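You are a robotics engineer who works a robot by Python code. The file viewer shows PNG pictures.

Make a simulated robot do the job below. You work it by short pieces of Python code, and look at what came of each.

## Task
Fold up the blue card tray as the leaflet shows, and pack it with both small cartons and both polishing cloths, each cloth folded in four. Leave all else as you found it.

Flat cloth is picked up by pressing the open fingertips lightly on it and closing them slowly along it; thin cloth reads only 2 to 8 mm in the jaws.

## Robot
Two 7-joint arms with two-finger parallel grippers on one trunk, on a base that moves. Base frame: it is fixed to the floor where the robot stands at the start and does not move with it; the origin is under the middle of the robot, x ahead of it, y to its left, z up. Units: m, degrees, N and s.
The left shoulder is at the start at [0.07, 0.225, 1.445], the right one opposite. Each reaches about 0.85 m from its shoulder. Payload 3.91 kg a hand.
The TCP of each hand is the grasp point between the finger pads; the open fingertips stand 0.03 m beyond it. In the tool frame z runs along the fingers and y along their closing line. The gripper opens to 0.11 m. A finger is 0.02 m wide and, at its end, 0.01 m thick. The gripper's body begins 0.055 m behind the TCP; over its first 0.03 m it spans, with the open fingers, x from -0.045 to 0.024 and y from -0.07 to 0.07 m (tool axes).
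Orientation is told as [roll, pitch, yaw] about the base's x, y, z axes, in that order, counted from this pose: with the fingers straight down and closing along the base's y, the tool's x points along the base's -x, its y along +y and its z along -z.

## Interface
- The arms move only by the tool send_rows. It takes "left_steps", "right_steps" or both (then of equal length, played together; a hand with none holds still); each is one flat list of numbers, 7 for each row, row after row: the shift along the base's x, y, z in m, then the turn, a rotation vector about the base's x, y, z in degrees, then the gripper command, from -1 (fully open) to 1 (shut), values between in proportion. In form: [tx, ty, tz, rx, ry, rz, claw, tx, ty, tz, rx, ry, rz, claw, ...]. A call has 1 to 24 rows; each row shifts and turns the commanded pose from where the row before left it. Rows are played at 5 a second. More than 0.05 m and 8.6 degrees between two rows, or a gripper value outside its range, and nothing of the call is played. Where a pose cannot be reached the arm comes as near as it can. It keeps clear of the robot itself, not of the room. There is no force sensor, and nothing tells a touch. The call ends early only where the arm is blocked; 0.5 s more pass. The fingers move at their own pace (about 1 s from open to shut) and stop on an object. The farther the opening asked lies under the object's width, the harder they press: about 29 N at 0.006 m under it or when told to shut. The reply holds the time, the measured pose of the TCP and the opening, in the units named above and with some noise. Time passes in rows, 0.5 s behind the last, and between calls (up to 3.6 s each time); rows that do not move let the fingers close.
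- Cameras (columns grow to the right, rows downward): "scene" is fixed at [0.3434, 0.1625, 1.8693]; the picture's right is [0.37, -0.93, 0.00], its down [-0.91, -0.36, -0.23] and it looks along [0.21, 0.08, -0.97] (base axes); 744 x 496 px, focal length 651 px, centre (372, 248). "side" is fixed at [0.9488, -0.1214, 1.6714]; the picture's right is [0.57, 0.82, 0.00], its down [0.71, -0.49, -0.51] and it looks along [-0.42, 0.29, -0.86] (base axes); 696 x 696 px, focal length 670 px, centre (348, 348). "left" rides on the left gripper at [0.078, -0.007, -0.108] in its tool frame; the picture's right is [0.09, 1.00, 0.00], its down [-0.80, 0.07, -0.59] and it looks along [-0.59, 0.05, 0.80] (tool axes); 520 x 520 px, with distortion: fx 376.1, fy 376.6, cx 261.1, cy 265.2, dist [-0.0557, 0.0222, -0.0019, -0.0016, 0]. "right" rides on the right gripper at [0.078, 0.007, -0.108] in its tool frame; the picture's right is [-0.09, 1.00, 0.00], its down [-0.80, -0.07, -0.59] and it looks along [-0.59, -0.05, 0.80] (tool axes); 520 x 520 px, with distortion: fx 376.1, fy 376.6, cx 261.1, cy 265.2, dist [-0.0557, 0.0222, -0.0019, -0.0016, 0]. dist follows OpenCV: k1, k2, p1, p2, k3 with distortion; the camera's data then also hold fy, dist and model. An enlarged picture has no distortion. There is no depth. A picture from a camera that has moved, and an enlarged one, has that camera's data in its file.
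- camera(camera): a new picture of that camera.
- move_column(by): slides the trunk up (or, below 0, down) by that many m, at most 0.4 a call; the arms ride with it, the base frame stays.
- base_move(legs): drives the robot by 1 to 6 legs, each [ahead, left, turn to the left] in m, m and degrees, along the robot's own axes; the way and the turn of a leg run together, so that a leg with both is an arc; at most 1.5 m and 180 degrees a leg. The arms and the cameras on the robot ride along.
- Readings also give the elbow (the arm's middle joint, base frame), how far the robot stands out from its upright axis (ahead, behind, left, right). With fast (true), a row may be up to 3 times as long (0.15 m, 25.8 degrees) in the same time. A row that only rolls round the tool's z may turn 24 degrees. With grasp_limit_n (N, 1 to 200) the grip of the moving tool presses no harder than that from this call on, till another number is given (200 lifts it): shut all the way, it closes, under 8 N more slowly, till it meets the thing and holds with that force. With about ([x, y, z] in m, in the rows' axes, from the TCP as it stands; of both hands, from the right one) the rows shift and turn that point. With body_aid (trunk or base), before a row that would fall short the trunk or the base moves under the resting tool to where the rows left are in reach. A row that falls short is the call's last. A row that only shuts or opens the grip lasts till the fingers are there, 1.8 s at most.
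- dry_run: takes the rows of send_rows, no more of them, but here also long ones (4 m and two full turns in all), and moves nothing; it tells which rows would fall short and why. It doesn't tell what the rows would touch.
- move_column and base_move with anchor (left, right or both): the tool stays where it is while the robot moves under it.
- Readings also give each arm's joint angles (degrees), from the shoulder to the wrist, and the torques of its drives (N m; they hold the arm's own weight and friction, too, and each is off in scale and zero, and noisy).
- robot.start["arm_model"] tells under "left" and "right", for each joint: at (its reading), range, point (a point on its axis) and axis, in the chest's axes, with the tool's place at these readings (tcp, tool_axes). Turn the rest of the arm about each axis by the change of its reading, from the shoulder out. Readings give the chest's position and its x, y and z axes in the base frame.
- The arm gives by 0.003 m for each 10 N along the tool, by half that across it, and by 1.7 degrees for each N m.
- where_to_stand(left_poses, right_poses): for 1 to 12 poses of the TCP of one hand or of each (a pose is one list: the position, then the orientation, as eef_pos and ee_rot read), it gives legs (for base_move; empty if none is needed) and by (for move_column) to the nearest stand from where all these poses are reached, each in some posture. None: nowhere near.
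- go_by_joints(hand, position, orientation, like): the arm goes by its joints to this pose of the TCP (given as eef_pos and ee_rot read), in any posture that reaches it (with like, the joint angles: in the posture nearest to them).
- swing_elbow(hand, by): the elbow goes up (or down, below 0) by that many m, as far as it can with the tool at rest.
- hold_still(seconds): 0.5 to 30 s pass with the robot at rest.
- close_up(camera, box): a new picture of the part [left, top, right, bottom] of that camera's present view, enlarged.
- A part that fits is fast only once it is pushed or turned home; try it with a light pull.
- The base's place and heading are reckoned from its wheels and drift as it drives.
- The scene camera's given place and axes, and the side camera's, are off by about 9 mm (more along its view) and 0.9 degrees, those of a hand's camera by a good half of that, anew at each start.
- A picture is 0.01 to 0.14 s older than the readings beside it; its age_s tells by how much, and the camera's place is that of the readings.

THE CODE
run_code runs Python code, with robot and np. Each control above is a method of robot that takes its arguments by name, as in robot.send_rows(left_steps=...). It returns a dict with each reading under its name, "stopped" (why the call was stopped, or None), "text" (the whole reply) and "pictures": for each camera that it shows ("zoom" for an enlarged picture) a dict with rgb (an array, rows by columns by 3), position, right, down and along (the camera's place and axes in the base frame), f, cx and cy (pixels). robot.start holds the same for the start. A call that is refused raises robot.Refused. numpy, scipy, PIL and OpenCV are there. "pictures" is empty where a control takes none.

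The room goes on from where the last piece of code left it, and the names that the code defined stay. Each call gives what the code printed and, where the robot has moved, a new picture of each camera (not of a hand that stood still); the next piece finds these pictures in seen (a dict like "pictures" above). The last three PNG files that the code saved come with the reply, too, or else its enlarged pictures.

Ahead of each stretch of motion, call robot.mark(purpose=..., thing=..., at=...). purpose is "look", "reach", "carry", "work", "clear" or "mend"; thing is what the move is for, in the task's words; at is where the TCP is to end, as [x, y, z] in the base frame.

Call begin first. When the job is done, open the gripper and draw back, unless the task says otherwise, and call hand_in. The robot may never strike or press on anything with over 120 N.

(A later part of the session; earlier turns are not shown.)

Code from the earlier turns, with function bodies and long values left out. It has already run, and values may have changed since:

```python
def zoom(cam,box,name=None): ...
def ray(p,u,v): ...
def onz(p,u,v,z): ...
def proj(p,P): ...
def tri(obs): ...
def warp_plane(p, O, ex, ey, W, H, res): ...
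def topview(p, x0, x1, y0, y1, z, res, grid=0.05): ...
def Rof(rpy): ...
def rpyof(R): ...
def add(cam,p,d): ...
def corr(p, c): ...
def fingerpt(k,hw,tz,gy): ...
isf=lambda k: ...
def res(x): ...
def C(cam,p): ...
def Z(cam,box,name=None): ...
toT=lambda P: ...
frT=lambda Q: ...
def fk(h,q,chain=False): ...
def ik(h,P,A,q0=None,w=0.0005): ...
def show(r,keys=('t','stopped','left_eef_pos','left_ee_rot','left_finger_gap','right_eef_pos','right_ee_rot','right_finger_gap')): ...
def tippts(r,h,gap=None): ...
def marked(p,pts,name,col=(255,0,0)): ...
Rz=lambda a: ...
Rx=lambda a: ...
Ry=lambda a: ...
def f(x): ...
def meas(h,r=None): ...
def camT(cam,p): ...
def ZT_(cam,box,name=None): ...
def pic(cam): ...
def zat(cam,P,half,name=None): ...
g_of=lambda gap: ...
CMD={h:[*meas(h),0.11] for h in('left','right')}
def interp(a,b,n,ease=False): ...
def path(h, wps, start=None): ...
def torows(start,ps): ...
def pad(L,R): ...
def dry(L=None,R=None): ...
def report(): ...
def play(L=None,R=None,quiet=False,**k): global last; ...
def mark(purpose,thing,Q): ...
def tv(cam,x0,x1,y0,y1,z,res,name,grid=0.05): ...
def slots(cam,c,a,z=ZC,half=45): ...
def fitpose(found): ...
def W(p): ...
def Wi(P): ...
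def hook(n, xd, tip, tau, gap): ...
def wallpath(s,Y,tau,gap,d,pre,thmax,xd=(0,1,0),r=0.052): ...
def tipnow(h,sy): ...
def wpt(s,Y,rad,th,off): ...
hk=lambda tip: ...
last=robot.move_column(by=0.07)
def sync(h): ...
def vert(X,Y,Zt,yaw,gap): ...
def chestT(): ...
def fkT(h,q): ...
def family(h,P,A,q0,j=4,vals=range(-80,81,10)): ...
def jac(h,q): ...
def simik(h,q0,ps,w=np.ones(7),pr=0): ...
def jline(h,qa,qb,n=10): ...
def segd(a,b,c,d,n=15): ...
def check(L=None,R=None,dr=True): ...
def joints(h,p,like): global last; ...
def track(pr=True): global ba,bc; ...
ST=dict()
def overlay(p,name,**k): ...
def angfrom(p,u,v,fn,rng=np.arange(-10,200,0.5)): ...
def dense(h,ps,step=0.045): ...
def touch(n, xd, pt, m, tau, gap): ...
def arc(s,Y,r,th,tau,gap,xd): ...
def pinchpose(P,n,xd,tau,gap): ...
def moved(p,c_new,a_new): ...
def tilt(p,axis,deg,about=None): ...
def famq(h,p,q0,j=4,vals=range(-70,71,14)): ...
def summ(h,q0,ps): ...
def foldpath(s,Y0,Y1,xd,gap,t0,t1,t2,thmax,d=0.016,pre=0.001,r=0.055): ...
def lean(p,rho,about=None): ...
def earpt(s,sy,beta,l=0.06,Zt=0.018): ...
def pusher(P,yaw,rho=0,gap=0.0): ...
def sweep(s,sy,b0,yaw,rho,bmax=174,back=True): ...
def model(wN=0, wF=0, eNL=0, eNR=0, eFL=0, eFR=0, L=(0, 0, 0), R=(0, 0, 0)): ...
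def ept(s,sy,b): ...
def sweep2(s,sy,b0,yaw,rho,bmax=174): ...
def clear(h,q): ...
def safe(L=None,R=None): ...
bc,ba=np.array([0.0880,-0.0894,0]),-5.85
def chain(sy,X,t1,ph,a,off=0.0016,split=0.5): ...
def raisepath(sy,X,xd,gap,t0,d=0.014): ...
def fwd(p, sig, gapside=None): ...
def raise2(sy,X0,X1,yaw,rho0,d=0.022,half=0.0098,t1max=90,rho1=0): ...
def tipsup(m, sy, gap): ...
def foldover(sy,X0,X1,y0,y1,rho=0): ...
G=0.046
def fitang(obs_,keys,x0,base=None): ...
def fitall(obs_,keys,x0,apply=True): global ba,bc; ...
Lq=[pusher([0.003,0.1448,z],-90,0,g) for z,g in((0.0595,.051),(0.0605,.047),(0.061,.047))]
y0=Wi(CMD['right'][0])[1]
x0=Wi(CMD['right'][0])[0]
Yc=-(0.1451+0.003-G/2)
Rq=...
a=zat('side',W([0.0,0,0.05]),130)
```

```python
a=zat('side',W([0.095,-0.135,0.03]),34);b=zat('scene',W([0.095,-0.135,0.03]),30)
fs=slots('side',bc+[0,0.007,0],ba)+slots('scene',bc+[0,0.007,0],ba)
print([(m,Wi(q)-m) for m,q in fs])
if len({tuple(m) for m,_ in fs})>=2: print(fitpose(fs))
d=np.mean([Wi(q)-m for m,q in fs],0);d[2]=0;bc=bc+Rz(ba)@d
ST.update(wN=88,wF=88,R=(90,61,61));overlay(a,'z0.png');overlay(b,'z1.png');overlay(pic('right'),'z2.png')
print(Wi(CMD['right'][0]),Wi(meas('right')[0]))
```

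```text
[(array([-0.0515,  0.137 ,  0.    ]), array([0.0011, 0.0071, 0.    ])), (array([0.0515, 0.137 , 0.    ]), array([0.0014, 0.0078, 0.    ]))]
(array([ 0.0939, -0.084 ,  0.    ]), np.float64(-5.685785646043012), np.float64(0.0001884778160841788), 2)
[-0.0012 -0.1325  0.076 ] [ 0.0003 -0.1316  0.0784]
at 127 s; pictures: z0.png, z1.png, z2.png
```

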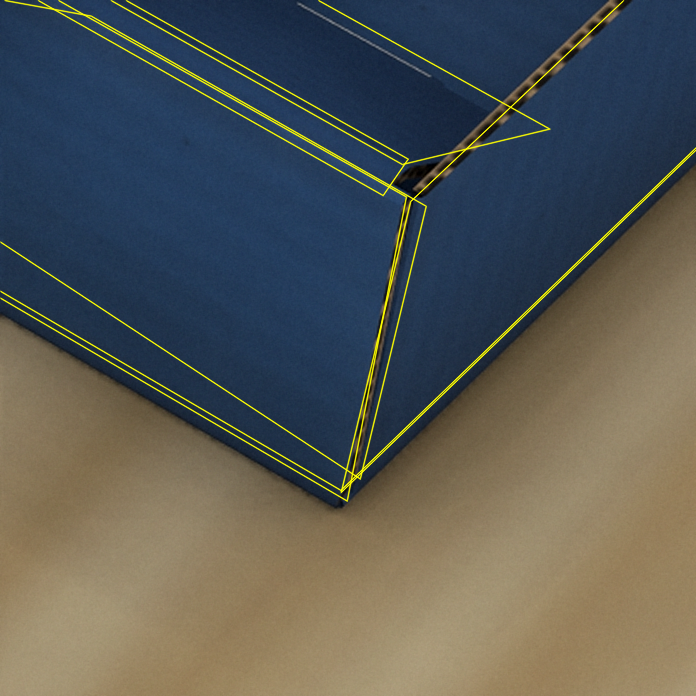

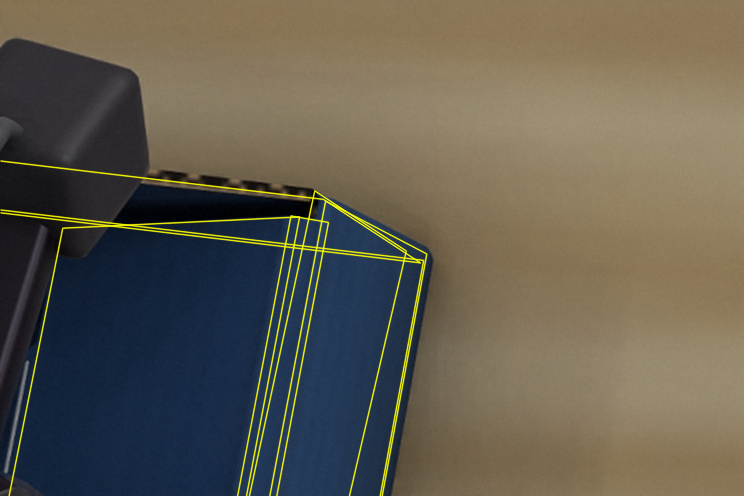

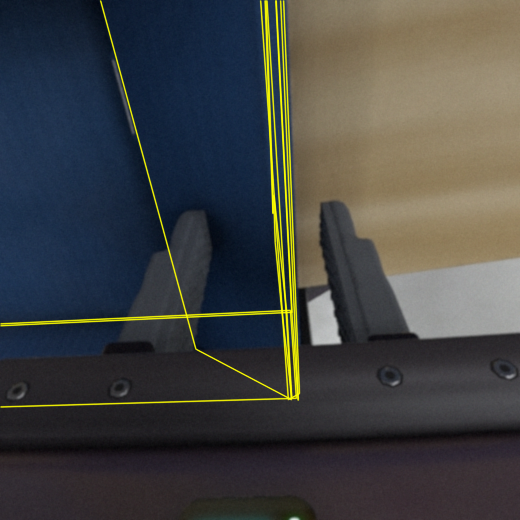

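```python
Rq=[pusher([-0.001,y,z],180,0,g) for y,z,g in((-.131,.042,.040),(-.1295,.036,.035),(-.1295,.030,.035),(-.1295,.024,.035),(-.130,.018,.034+.001),(-.1325,.016,.028),(-.1355,.015,.022),(-.138,.014,.016),(-.1395,.013,.011),(-.1405,.012,.005),(-.1405,.012,.005),(-.1405,.012,.005))]
safe(R=Rq);mark('work','right inner wall of the blue card tray',Rq[-1][0]);play(R=Rq);print(last['text'])
ST.update(R=(90,90,90),eNR=90,eFR=90)
a=zat('side',W([0.06,-0.135,0.04]),45,'z0.png');b=zat('scene',W([0.0,-0.06,0.03]),70,'z1.png')
overlay(pic('right'),'z2.png')
```

```text
right n 12 clear 0.175 table 0.165 end q [  -8.    5.  -27.  104.    7.  -95. -154.] elbow [-0.25 -0.38  1.05] margin [ 58.  28. 118.  37.  77.  16.  18.] maxstep 2.0 cam []
t 129.2
left pos [0.1067 0.0527 0.9142] err mm [-2.6  0.2  1. ] rot err [0.  0.  0.1] gap 0.0465 q [-9.3, -1.7, -2.7, 111.7, -10.2, -102.6, -83.4] tq [5.63, -0.52, 0.02, 6.22, 0.02, -0.13, 0.02] elbow [-0.248  0.079  1.046]
right pos [ 0.079  -0.2194  0.8688] err mm [2.  4.1 4.6] rot err [ 1.5 -0.3  0.3] gap 0.0218 q [-9.3, 3.4, -25.0, 105.1, 5.5, -94.3, -154.7] tq [1.49, 1.56, 2.5, 2.59, 0.22, -0.65, 0.24] elbow [-0.253 -0.37   1.047]
t: 129.2
left_eef_pos: [0.204, 0.7417, 0.9142]
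left_ee_rot: [0.0, 0.0, -74.7]
left_finger_gap: 0.0465
left_joint angles: [-9.3, -1.7, -2.7, 111.7, -10.2, -102.6, -83.4]
left_joint torques: [5.63, -0.52, 0.02, 6.22, 0.02, -0.13, 0.02]
left_elbow: [-0.136, 0.637, 1.046]
right_eef_pos: [0.2773, 0.4782, 0.8688]
right_ee_rot: [-1.5, 0.1, -164.5]
right_finger_gap: 0.0218
right_joint angles: [-9.3, 3.4, -25.0, 105.1, 5.5, -94.3, -154.7]
right_joint torques: [1.49, 1.56, 2.5, 2.59, 0.22, -0.65, 0.24]
right_elbow: [0.023, 0.217, 1.047]
right joints allow a turn about the tool's z of: [150.0, -70.0]
trunk travel left (down, up): [-0.84, 0.1]
robot x, y, heading: [-0.0957, 0.4216, 21.2]
stands out: [0.47, 0.26, 0.29, 0.3]
chest position: [-0.0968, 0.4236, 1.3454]
chest axes: [[0.9333, 0.3591, -0.0011], [-0.3591, 0.9333, -0.0011], [0.0006, 0.0014, 1.0]]
at 129 s; pictures: scene, right, side, z0.png, z1.png, z2.png
```

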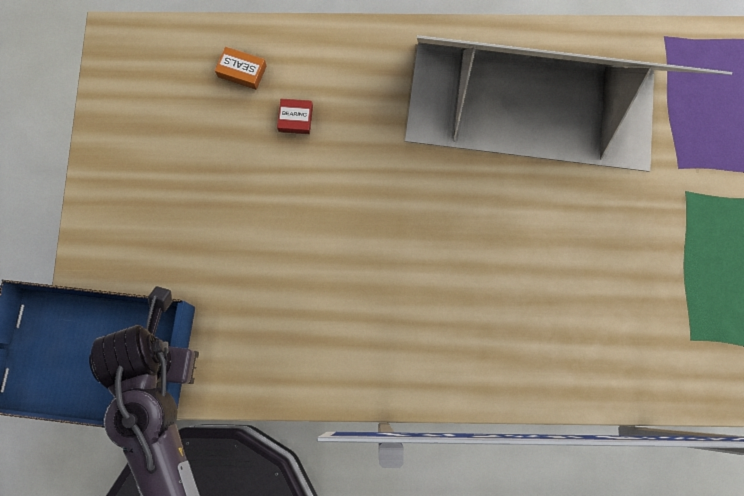

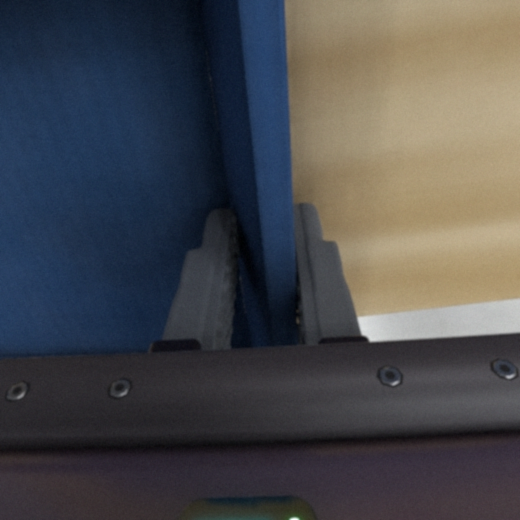

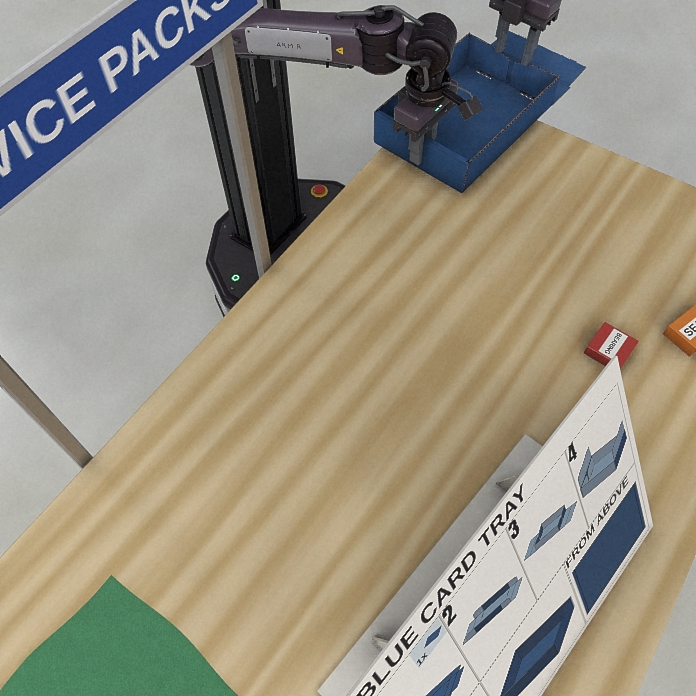

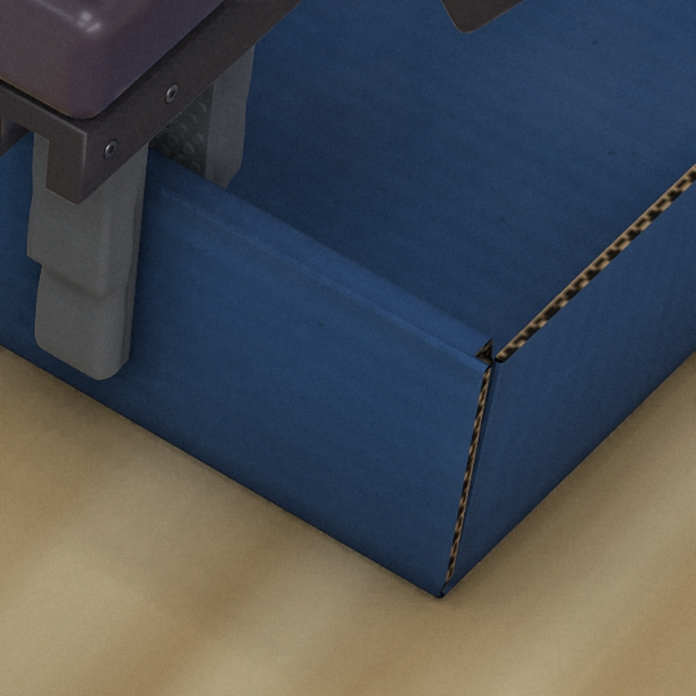

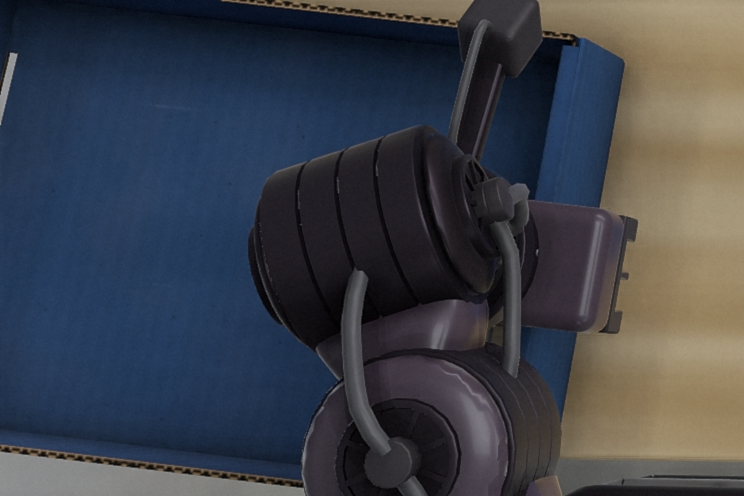

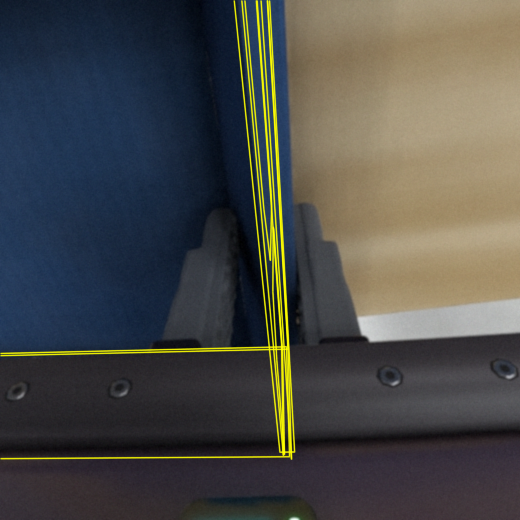

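```python
Pm,Am=meas('right');w=Wi(Pm);print(w)
ax=Rz(ba)@[1,0,0]
p1=pusher([-0.001,-0.138,0.0165],180,0,0.0)
Rq=[pusher([-0.001,-0.139,0.015],180,0,0.0),tilt(p1,ax,2),tilt([p1[0]+[0,0,0.0008],p1[1],0],ax,4),tilt([p1[0]+[0,0,0.0008],p1[1],0],ax,4),tilt([p1[0]+[0,0,0.0008],p1[1],0],ax,4)]
safe(R=Rq);play(R=Rq)
a=zat('side',W([0.06,-0.135,0.04]),45,'z0.png')
ZT_('right',(150,0,390,360),'z1.png');
```

```text
[ 0.0006 -0.1362  0.0466]
right n 5 clear 0.177 table 0.166 end q [ -11.    1.  -22.  105.    5.  -93. -158.] elbow [-0.26 -0.36  1.05] margin [ 55.  24. 120.  39.  78.  20.  14.] maxstep 3.0 cam []
t 130.6
left pos [0.1068 0.0514 0.9139] err mm [-2.5 -1.   0.7] rot err [0.1 0.1 0.1] gap 0.0467 q [-9.4, -1.7, -2.7, 111.8, -10.2, -102.6, -83.4] tq [5.85, -0.95, -0.09, 6.44, 0.02, -0.01, 0.01] elbow [-0.249  0.079  1.046]
right pos [ 0.0783 -0.2226  0.8695] err mm [ 1.  -1.5 -0. ] rot err [ 0.6 -0.1  0.2] gap 0.0138 q [-11.9, 0.3, -20.8, 106.4, 4.2, -93.0, -158.2] tq [4.57, -3.46, -1.14, 6.54, -0.29, -0.02, 0.11] elbow [-0.265 -0.356  1.048]
at 131 s; pictures: scene, right, side, z0.png, z1.png
```

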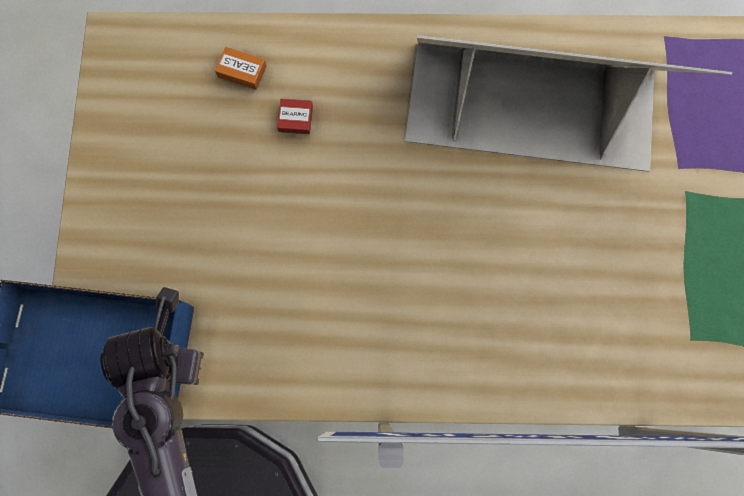

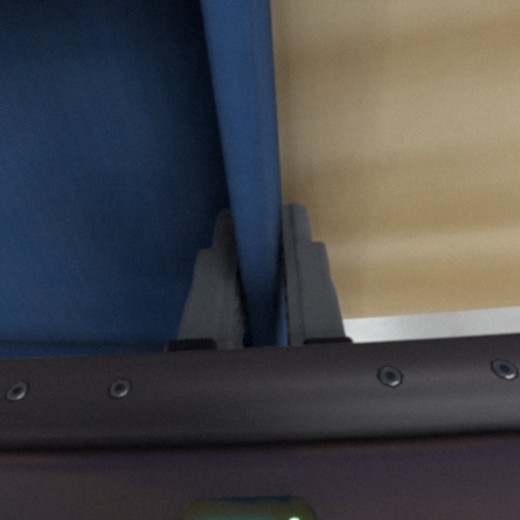

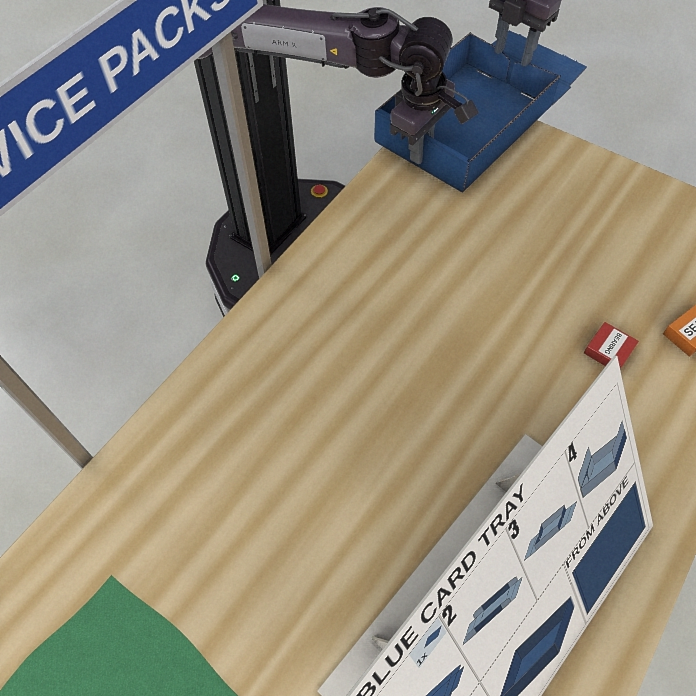

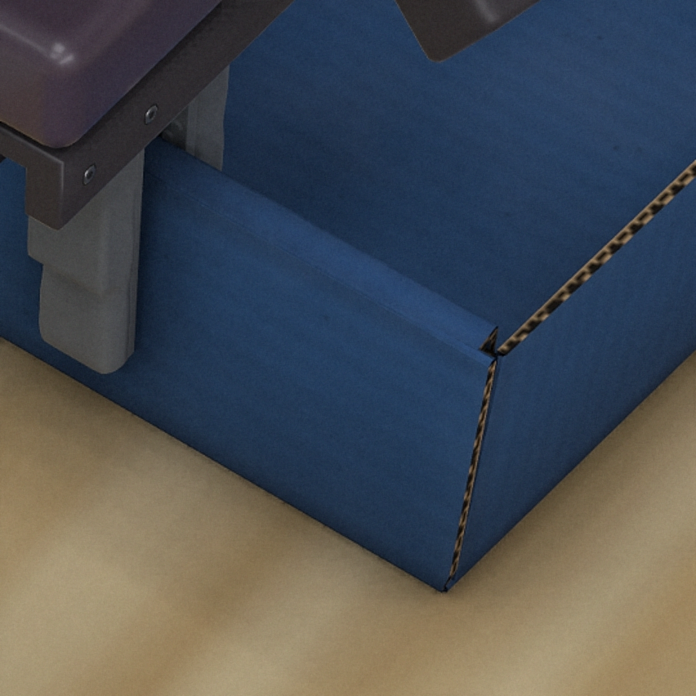

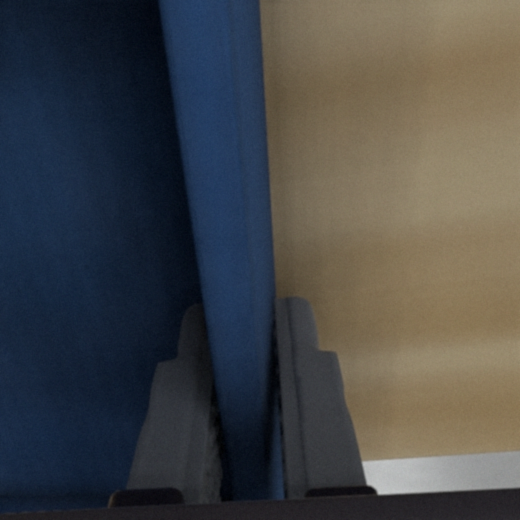

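```python
p1=pusher([-0.001,-0.1395,0.0168],180,0,0.0)
Rq=[tilt(p1,ax,2),p1,p1,p1]
play(R=Rq);print(Wi(meas('right')[0]))
a=zat('side',W([0.085,-0.14,0.055]),22,'z0.png')
b=zat('scene',W([0.07,-0.14,0.055]),25,'z1.png')
ZT_('right',(150,0,390,360),'z2.png');
```

```text
t 132.0
left pos [0.1066 0.0518 0.9142] err mm [-2.6 -0.7  1. ] rot err [ 0.1 -0.   0.1] gap 0.0465 q [-9.4, -1.7, -2.7, 111.8, -10.2, -102.6, -83.4] tq [5.96, -0.72, 0.18, 6.14, 0.01, -0.09, -0.03] elbow [-0.249  0.079  1.046]
right pos [ 0.0779 -0.2225  0.8693] err mm [ 0.8 -0.   0.3] rot err [-0.1  0.   0.1] gap 0.0088 q [-8.5, 5.0, -26.5, 105.1, 5.3, -95.3, -152.5] tq [4.92, -1.63, 0.82, 5.85, -0.12, 0.15, 0.11] elbow [-0.249 -0.378  1.046]
[-0.0002 -0.1394  0.0471]
at 132 s; pictures: scene, right, side, z0.png, z1.png, z2.png
```

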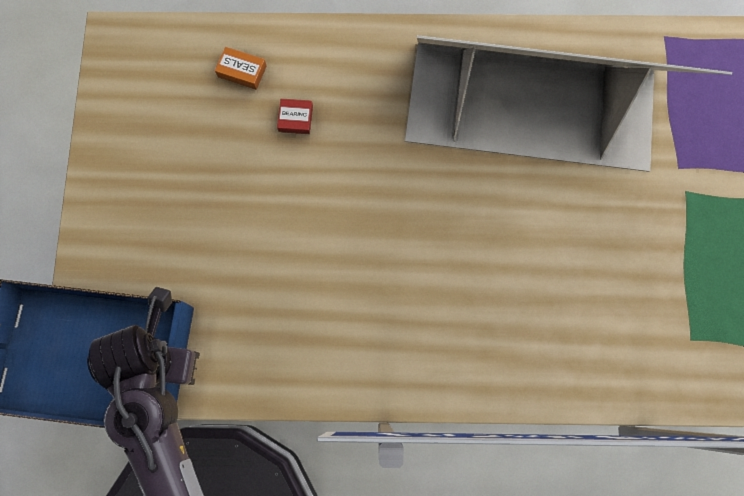

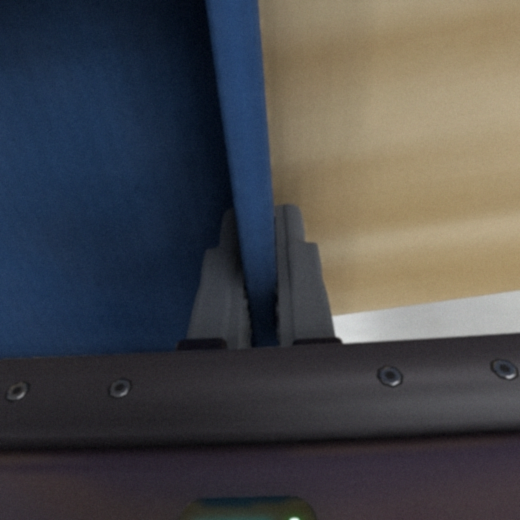

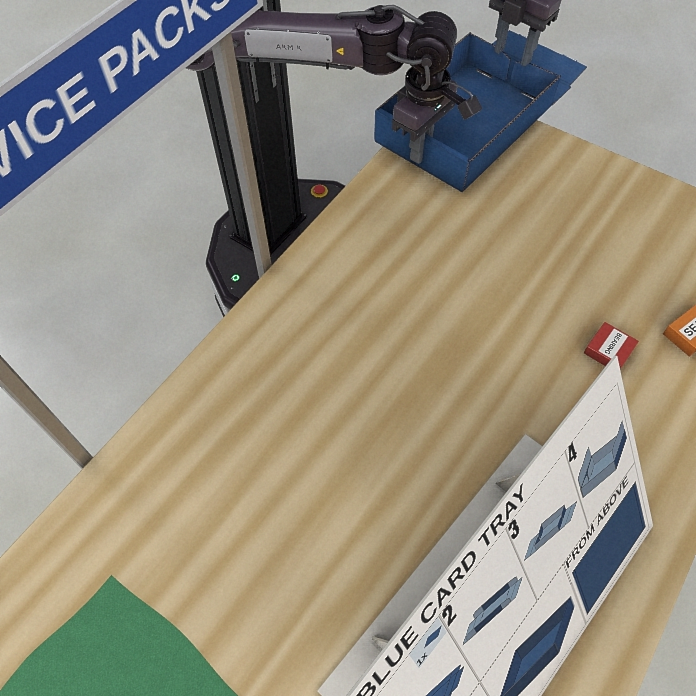

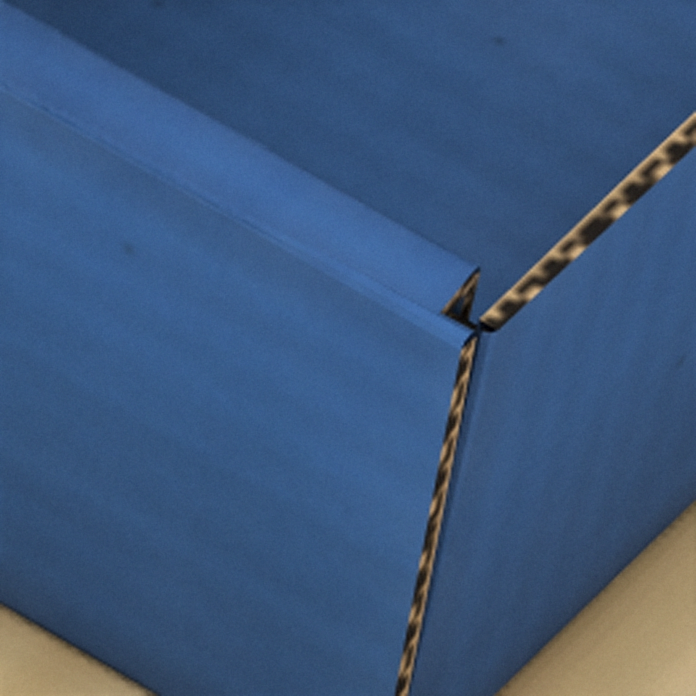

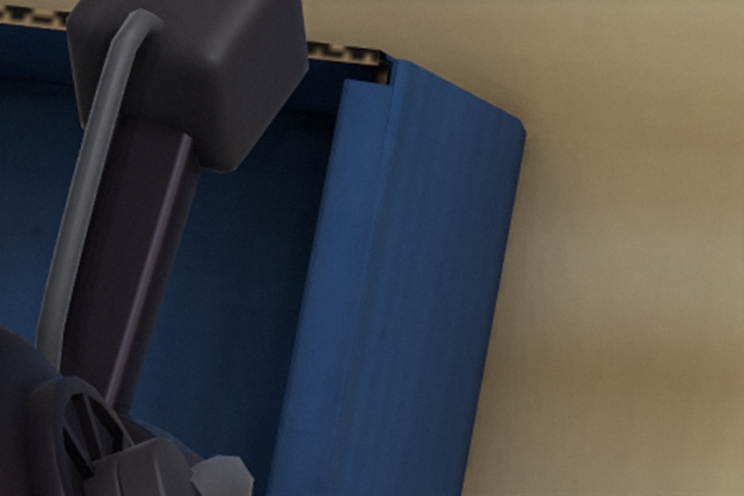

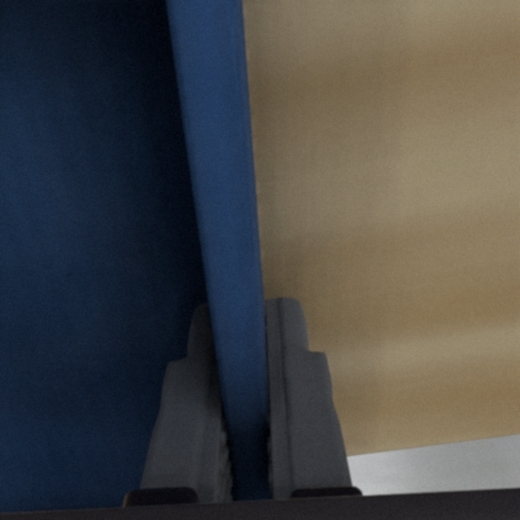

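```python
for nm,(u1,v1,u2,v2) in dict(inner=(479,268,345,79),outer=(463,346,402,60),wall=(480,323,385,62)).items():
    X,e=tri([(a,u1,v1),(b,u2,v2)]);print(nm,Wi(X),e)
for sp in((90,90),(70,110),(55,125)):
    m=model(**{**ST,'R':(90,*sp)});print(sp,'tab tip z',round(m['R2'][1][2]-0.003,4),'top of 2nd crease',round(chain(-1,0,90,180,0,0,sp[0]/180)[0][2]+0.0016,4))
overlay(a,'z0.png',R=(90,90,90),wF=89);overlay(a,'z1.png',R=(90,65,115),wF=89)
```

```text
inner [ 0.0941 -0.1347  0.0684] [0.0003 0.0003]
outer [ 0.0981 -0.1422  0.0657] [0.0006 0.0006]
wall [ 0.0977 -0.1396  0.0666] [0.0001 0.0001]
(90, 90) tab tip z -0.0023 top of 2nd crease 0.0682
(70, 110) tab tip z 0.0001 top of 2nd crease 0.0706
(55, 125) tab tip z 0.0017 top of 2nd crease 0.0722
at 132 s; pictures: z0.png, z1.png
```

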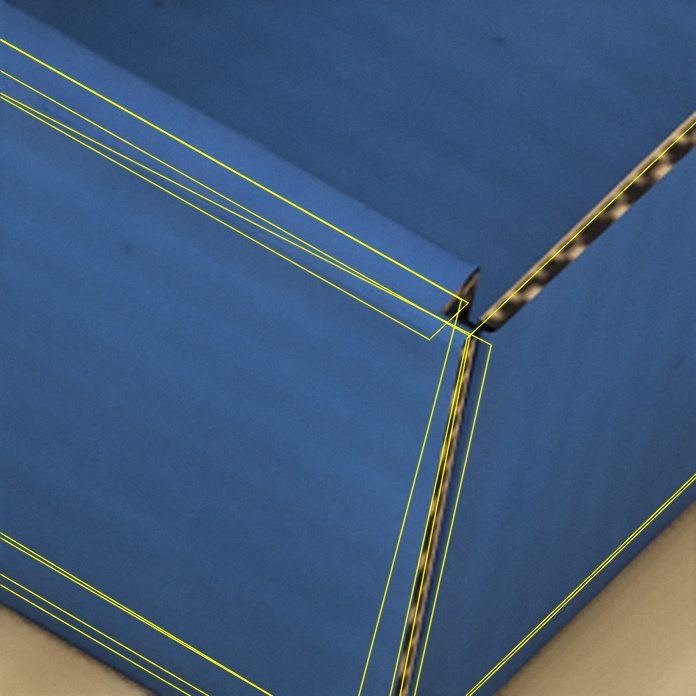

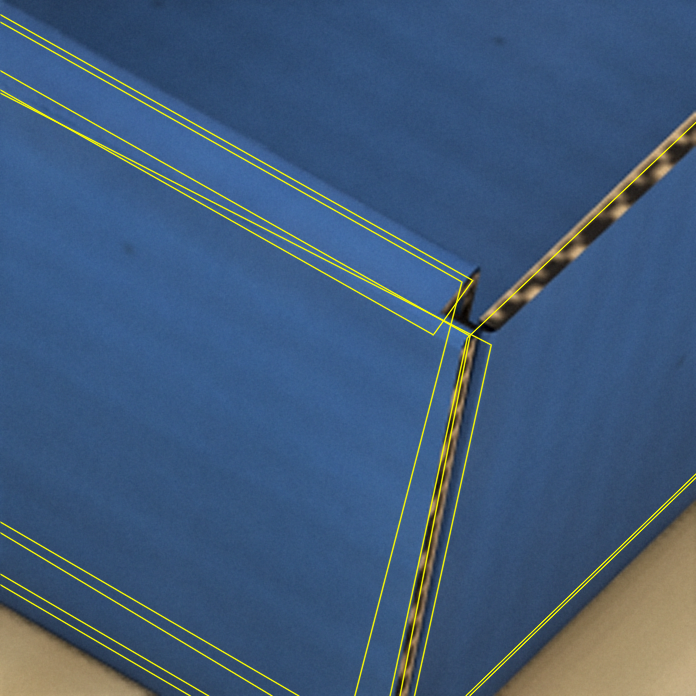

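```python
print([l for l in last['text'].split('\n') if not l.startswith(('left','right'))],last.keys())
Rq=[pusher([-0.001,-0.1395,z],180,0,0.0) for z in(0.0168,0.014,0.011,0.008,0.006,0.005)]
mark('work','right inner wall of the blue card tray',Rq[-1][0])
play(R=Rq,grasp_limit_n=16);print(Wi(meas('right')[0]))
print([l for l in last['text'].split('\n') if not l.startswith(('left','right'))])
a=zat('side',W([0.085,-0.14,0.055]),22,'z0.png')
```

```text
['t: 132.0', 'trunk travel left (down, up): [-0.84, 0.1]', 'robot x, y, heading: [-0.0957, 0.4216, 21.2]', 'stands out: [0.47, 0.26, 0.29, 0.3]', 'chest position: [-0.0959, 0.4227, 1.3453]', 'chest axes: [[0.9334, 0.3589, -0.0015], [-0.3589, 0.9334, -0.0003], [0.0013, 0.0009, 1.0]]'] dict_keys(['stopped', 'text', 't', 'left_eef_pos', 'left_ee_rot', 'left_finger_gap', 'left_joint angles', 'left_joint torques', 'left_elbow', 'right_eef_pos', 'right_ee_rot', 'right_finger_gap', 'right_joint angles', 'right_joint torques', 'right_elbow', "right joints allow a turn about the tool's z of", 'trunk travel left (down, up)', 'robot x, y, heading', 'stands out', 'chest position', 'chest axes', 'pictures'])
t 133.3
left pos [0.1063 0.0516 0.9143] err mm [-3.  -0.8  1.1] rot err [ 0.1 -0.1  0.1] gap 0.0464 q [-9.1, -1.7, -2.7, 111.4, -10.2, -102.5, -83.4] tq [5.48, -0.82, -0.07, 6.23, 0.01, -0.4, 0.01] elbow [-0.247  0.079  1.047]
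right pos [ 0.0779 -0.2224  0.8689] err mm [ 0.7  0.1 11.7] rot err [-0.3 -0.1  0.1] gap 0.009 q [-8.1, 4.8, -26.6, 104.5, 5.0, -95.2, -152.3] tq [-1.77, -0.76, -0.64, -2.41, -0.17, 1.33, 0.18] elbow [-0.246 -0.377  1.047]
[-0.0003 -0.1393  0.0467]
['t: 133.3', 'trunk travel left (down, up): [-0.84, 0.1]', 'robot x, y, heading: [-0.0957, 0.4215, 21.2]', 'stands out: [0.47, 0.26, 0.29, 0.3]', 'chest position: [-0.0983, 0.4215, 1.3456]', 'chest axes: [[0.9334, 0.3588, 0.0006], [-0.3588, 0.9334, -0.0002], [-0.0006, 0.0, 1.0]]']
at 133 s; pictures: scene, side, z0.png
```

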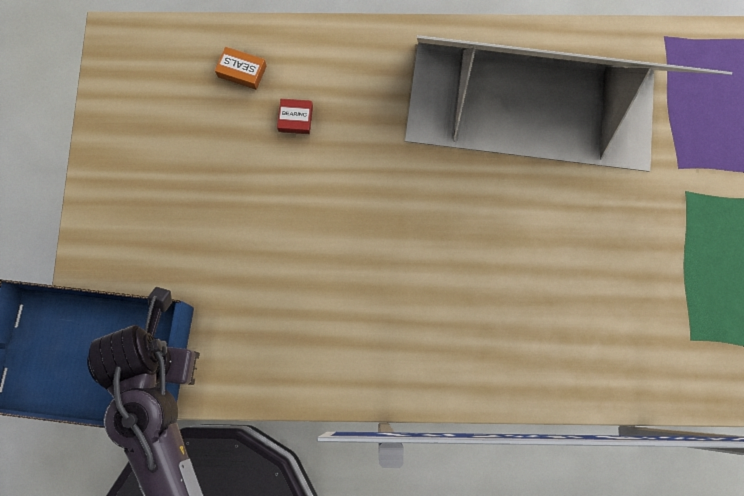

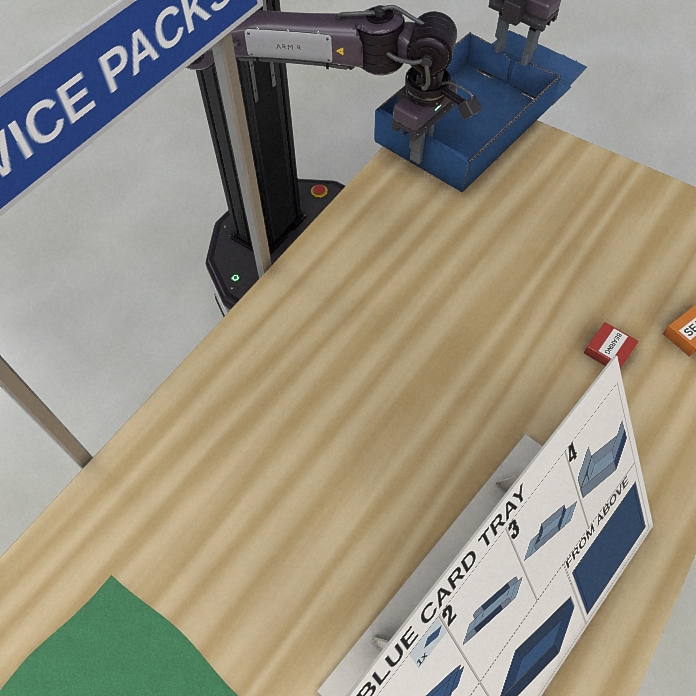

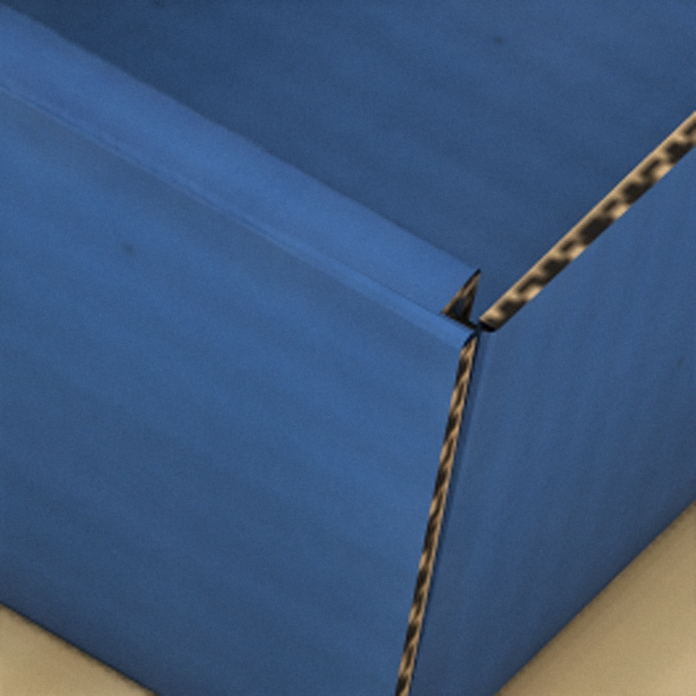

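```python
import inspect
report()
print(CMD)
print(bc,ba,ST)
p1=robot.camera(camera='scene'); p2=robot.camera(camera='side')
from PIL import Image
Image.fromarray(p1['pictures']['scene']['rgb']).save('s1.png'); Image.fromarray(p2['pictures']['side']['rgb']).save('s2.png')
```

```text
left pos [0.1063 0.0516 0.9143] err mm [-3.  -0.8  1.1] rot err [ 0.1 -0.1  0.1] gap 0.0464 q [-9.1, -1.7, -2.7, 111.4, -10.2, -102.5, -83.4] tq [5.48, -0.82, -0.07, 6.23, 0.01, -0.4, 0.01] elbow [-0.247  0.079  1.047]
right pos [ 0.0779 -0.2224  0.8689] err mm [ 0.7  0.1 11.7] rot err [-0.3 -0.1  0.1] gap 0.009 q [-8.1, 4.8, -26.6, 104.5, 5.0, -95.2, -152.3] tq [-1.77, -0.76, -0.64, -2.41, -0.17, 1.33, 0.18] elbow [-0.246 -0.377  1.047]
{'left': [array([0.1093, 0.0525, 0.9132]), array([[ 0.1063,  0.9943,  0.    ],
       [ 0.9943, -0.1063,  0.    ],
       [ 0.    ,  0.    , -1.    ]]), 0.047], 'right': [array([ 0.0771, -0.2225,  0.8572]), array([[ 0.9943, -0.1063,  0.    ],
       [-0.1063, -0.9943,  0.    ],
       [ 0.    ,  0.    , -1.    ]]), 0.0]}
[ 0.0929 -0.0839  0.    ] -6.101554145153211 {'wN': 88, 'wF': 88, 'eNR': 90, 'eNL': np.float64(86.91898493960151), 'eFR': 90, 'eFL': np.float64(86.44413760466475), 'R': (90, 90, 90)}
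at 133 s; pictures: s1.png, s2.png
```

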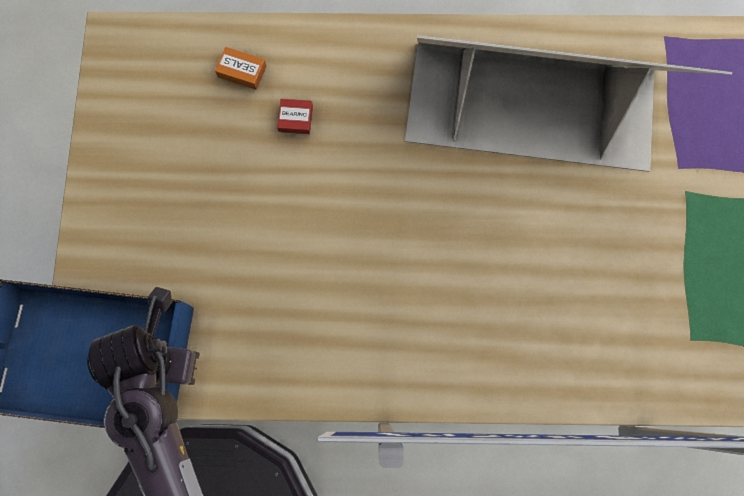

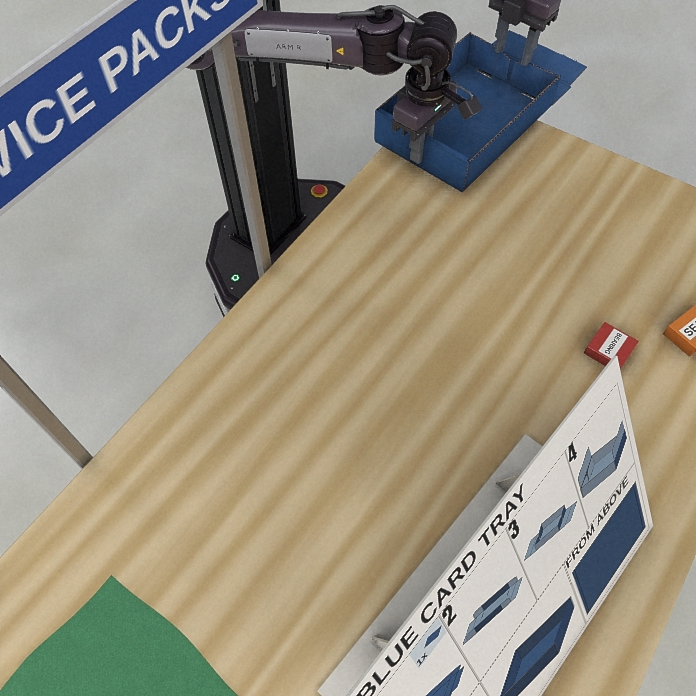

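```python
zat('side',W([0,-0.14,0.04]),55,'a.png')
zat('scene',W([0,-0.14,0.04]),75,'b.png')
p=pic('left');Image.fromarray(p['rgb']).save('c.png')
```

```text
at 133 s; pictures: a.png, b.png, c.png
```

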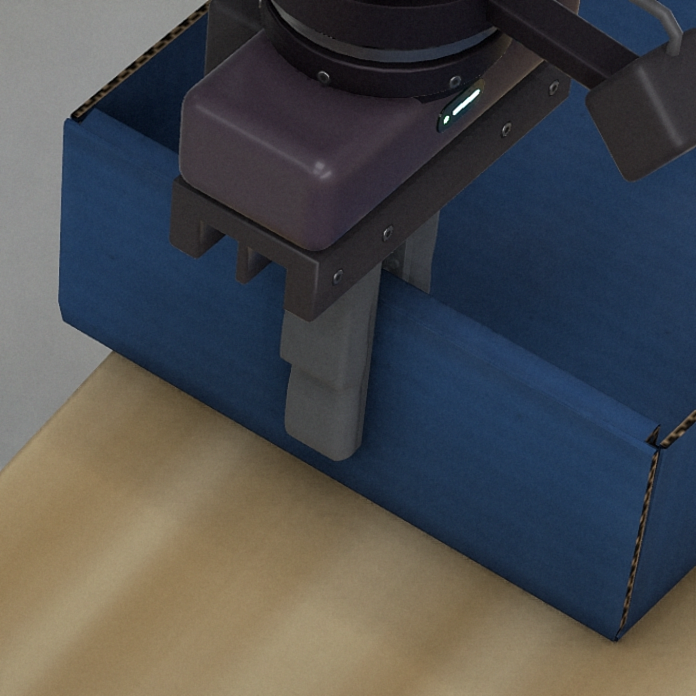

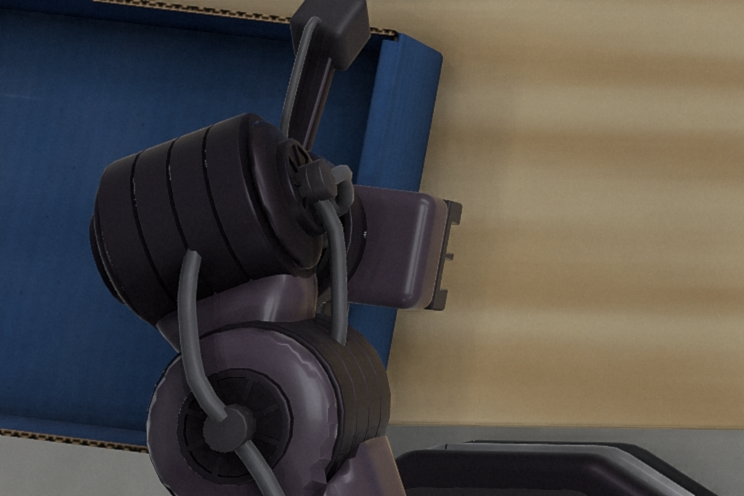

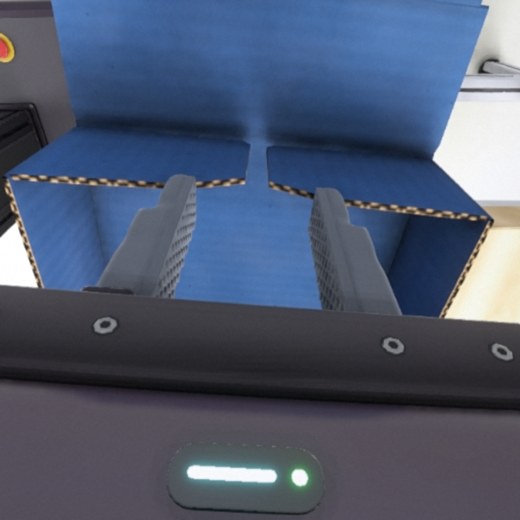

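```python
p=pic('right');Image.fromarray(p['rgb']).resize((1040,1040),Image.BICUBIC).save('a.png')
zat('right',W([0.03,-0.137,0.0]),70,'b.png')
zat('scene',W([0.06,-0.135,0.03]),30,'c.png')
```

```text
at 133 s; pictures: a.png, b.png, c.png
```

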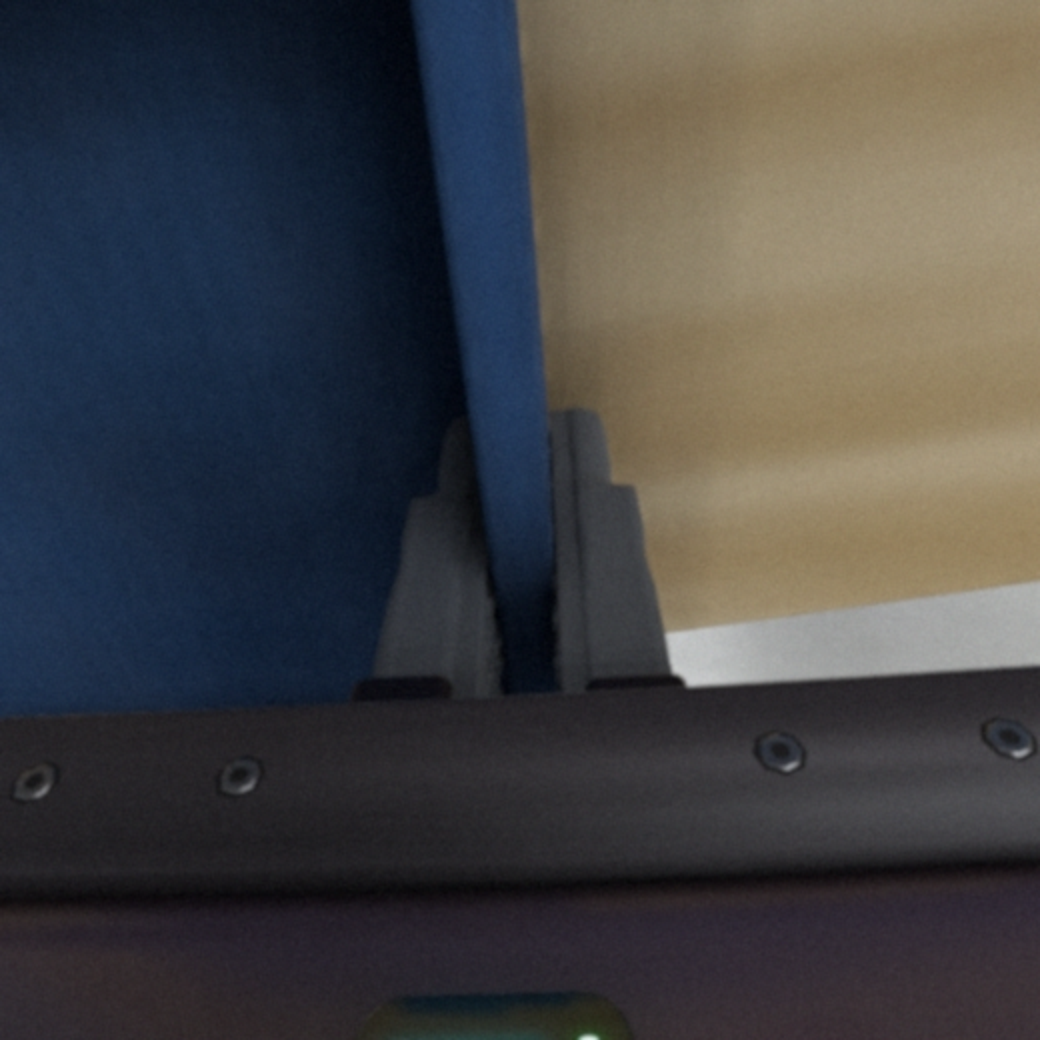

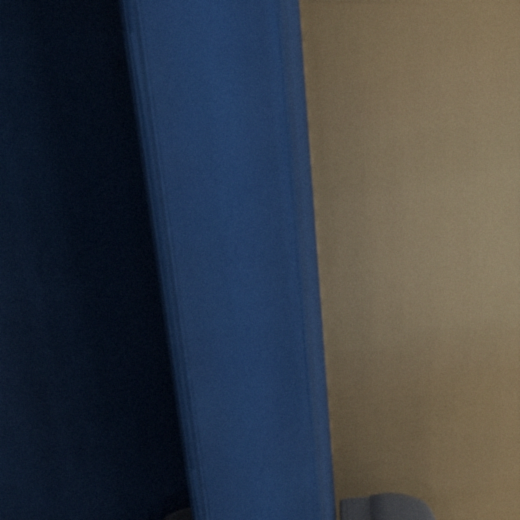

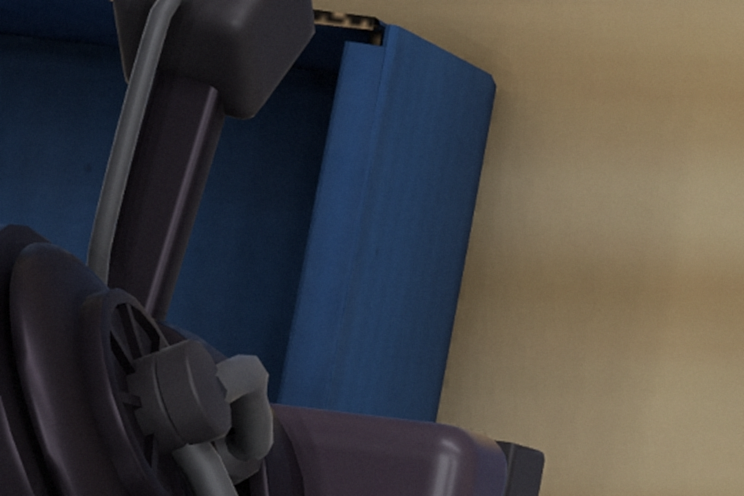

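```python
print(last['text']);print(list(last.keys()))
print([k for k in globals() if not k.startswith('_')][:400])
```

```text
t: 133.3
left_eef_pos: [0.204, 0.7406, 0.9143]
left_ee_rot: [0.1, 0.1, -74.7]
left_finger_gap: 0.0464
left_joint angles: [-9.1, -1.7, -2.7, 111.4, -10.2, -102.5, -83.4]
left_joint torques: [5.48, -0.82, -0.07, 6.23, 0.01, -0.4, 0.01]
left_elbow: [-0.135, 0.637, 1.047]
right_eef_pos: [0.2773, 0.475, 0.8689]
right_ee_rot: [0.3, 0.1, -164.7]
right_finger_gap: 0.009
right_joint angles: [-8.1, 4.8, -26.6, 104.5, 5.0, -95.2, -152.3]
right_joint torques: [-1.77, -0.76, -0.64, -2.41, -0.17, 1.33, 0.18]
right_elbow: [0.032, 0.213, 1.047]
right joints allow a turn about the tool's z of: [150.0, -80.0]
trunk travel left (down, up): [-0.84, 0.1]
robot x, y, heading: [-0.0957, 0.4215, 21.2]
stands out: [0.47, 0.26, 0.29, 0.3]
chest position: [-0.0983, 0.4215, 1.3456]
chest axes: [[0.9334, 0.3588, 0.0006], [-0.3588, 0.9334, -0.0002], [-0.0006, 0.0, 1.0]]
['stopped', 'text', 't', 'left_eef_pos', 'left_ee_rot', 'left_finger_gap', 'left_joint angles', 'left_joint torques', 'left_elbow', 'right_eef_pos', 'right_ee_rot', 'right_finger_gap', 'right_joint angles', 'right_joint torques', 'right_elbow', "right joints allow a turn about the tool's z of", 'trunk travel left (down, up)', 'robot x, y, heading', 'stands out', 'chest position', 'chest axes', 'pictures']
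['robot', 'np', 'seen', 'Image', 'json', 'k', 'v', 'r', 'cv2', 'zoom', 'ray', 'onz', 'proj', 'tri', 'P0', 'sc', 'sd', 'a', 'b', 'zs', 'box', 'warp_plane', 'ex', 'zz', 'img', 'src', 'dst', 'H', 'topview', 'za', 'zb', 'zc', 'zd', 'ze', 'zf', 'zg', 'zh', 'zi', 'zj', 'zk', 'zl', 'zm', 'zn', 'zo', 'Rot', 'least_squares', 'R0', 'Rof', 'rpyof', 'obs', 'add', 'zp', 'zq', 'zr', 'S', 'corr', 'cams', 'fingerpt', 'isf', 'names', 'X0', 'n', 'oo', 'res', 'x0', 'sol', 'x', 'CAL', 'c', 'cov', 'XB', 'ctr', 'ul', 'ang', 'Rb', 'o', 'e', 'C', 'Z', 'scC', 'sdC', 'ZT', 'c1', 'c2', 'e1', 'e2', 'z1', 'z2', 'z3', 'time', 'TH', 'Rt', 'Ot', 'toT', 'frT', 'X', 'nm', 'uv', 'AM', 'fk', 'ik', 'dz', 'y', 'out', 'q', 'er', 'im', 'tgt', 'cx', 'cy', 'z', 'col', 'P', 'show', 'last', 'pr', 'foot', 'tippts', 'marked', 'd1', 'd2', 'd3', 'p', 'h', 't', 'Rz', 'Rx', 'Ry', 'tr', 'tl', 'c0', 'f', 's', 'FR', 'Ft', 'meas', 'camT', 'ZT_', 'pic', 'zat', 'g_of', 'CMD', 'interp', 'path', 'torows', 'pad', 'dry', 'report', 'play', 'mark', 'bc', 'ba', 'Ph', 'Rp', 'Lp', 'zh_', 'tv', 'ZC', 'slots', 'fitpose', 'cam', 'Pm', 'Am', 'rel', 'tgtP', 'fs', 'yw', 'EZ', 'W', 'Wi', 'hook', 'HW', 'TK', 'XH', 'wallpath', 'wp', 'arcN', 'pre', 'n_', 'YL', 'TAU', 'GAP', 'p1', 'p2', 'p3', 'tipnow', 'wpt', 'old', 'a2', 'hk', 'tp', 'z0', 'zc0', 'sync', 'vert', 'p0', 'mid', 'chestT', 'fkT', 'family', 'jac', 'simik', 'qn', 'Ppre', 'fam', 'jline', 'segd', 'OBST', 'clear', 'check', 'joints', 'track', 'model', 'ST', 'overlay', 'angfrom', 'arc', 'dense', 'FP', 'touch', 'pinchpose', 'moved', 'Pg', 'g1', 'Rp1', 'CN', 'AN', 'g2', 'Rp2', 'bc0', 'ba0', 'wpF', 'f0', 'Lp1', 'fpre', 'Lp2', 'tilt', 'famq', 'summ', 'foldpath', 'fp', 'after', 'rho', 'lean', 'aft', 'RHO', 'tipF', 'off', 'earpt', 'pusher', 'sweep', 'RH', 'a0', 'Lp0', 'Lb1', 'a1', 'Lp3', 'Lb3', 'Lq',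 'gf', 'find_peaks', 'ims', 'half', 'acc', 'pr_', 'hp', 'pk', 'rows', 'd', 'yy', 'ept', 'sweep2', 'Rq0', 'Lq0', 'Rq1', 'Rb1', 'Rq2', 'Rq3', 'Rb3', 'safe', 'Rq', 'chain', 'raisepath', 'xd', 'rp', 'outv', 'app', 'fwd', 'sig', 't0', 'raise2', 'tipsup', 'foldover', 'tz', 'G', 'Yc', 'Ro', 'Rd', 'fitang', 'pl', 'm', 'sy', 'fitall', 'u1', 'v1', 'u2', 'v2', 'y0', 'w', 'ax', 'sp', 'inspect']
at 133 s; pictures: none, as the robot has not moved
```

```python
print(Wi(CMD['right'][0]))
Pc=Wi(CMD['right'][0])
a=vert(Pc[0],Pc[1],0.0168,180,0.0);b=vert(Pc[0],Pc[1]+0.004,0.0168,180,0.028);c=vert(Pc[0],Pc[1]+0.004,0.03,180,0.028)
Rp=interp(CMD['right'],a,2)+[[a[0],a[1],0.02]]+interp([a[0],a[1],0.028],b,1)+interp(b,c,2)
mark('clear','tray end wall',c[0])
play(R=Rp,grasp_limit_n=200)
p=pic('right');Image.fromarray(p['rgb']).resize((1040,1040),Image.BICUBIC).save('a.png')
zat('side',W([0.06,-0.14,0.04]),30,'b.png')
zat('scene',W([0.06,-0.135,0.03]),30,'c.png')
```

```text
[-0.001  -0.1395  0.035 ]
t 135.7
left pos [0.1068 0.0517 0.9136] err mm [-2.5 -0.7  0.4] rot err [0.  0.1 0.1] gap 0.0467 q [-9.4, -1.7, -2.7, 111.8, -10.2, -102.6, -83.4] tq [6.79, -0.77, -0.04, 7.21, -0.01, 0.11, 0.04] elbow [-0.249  0.079  1.046]
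right pos [ 0.0781 -0.2187  0.8812] err mm [ 0.6 -0.1 -1. ] rot err [0.  0.1 0.1] gap 0.0282 q [-8.1, 4.8, -26.9, 106.6, 4.5, -97.3, -151.4] tq [5.38, -3.38, 0.42, 7.2, -0.16, 0.01, 0.1] elbow [-0.246 -0.377  1.046]
at 136 s; pictures: scene, right, side, a.png, b.png, c.png
```

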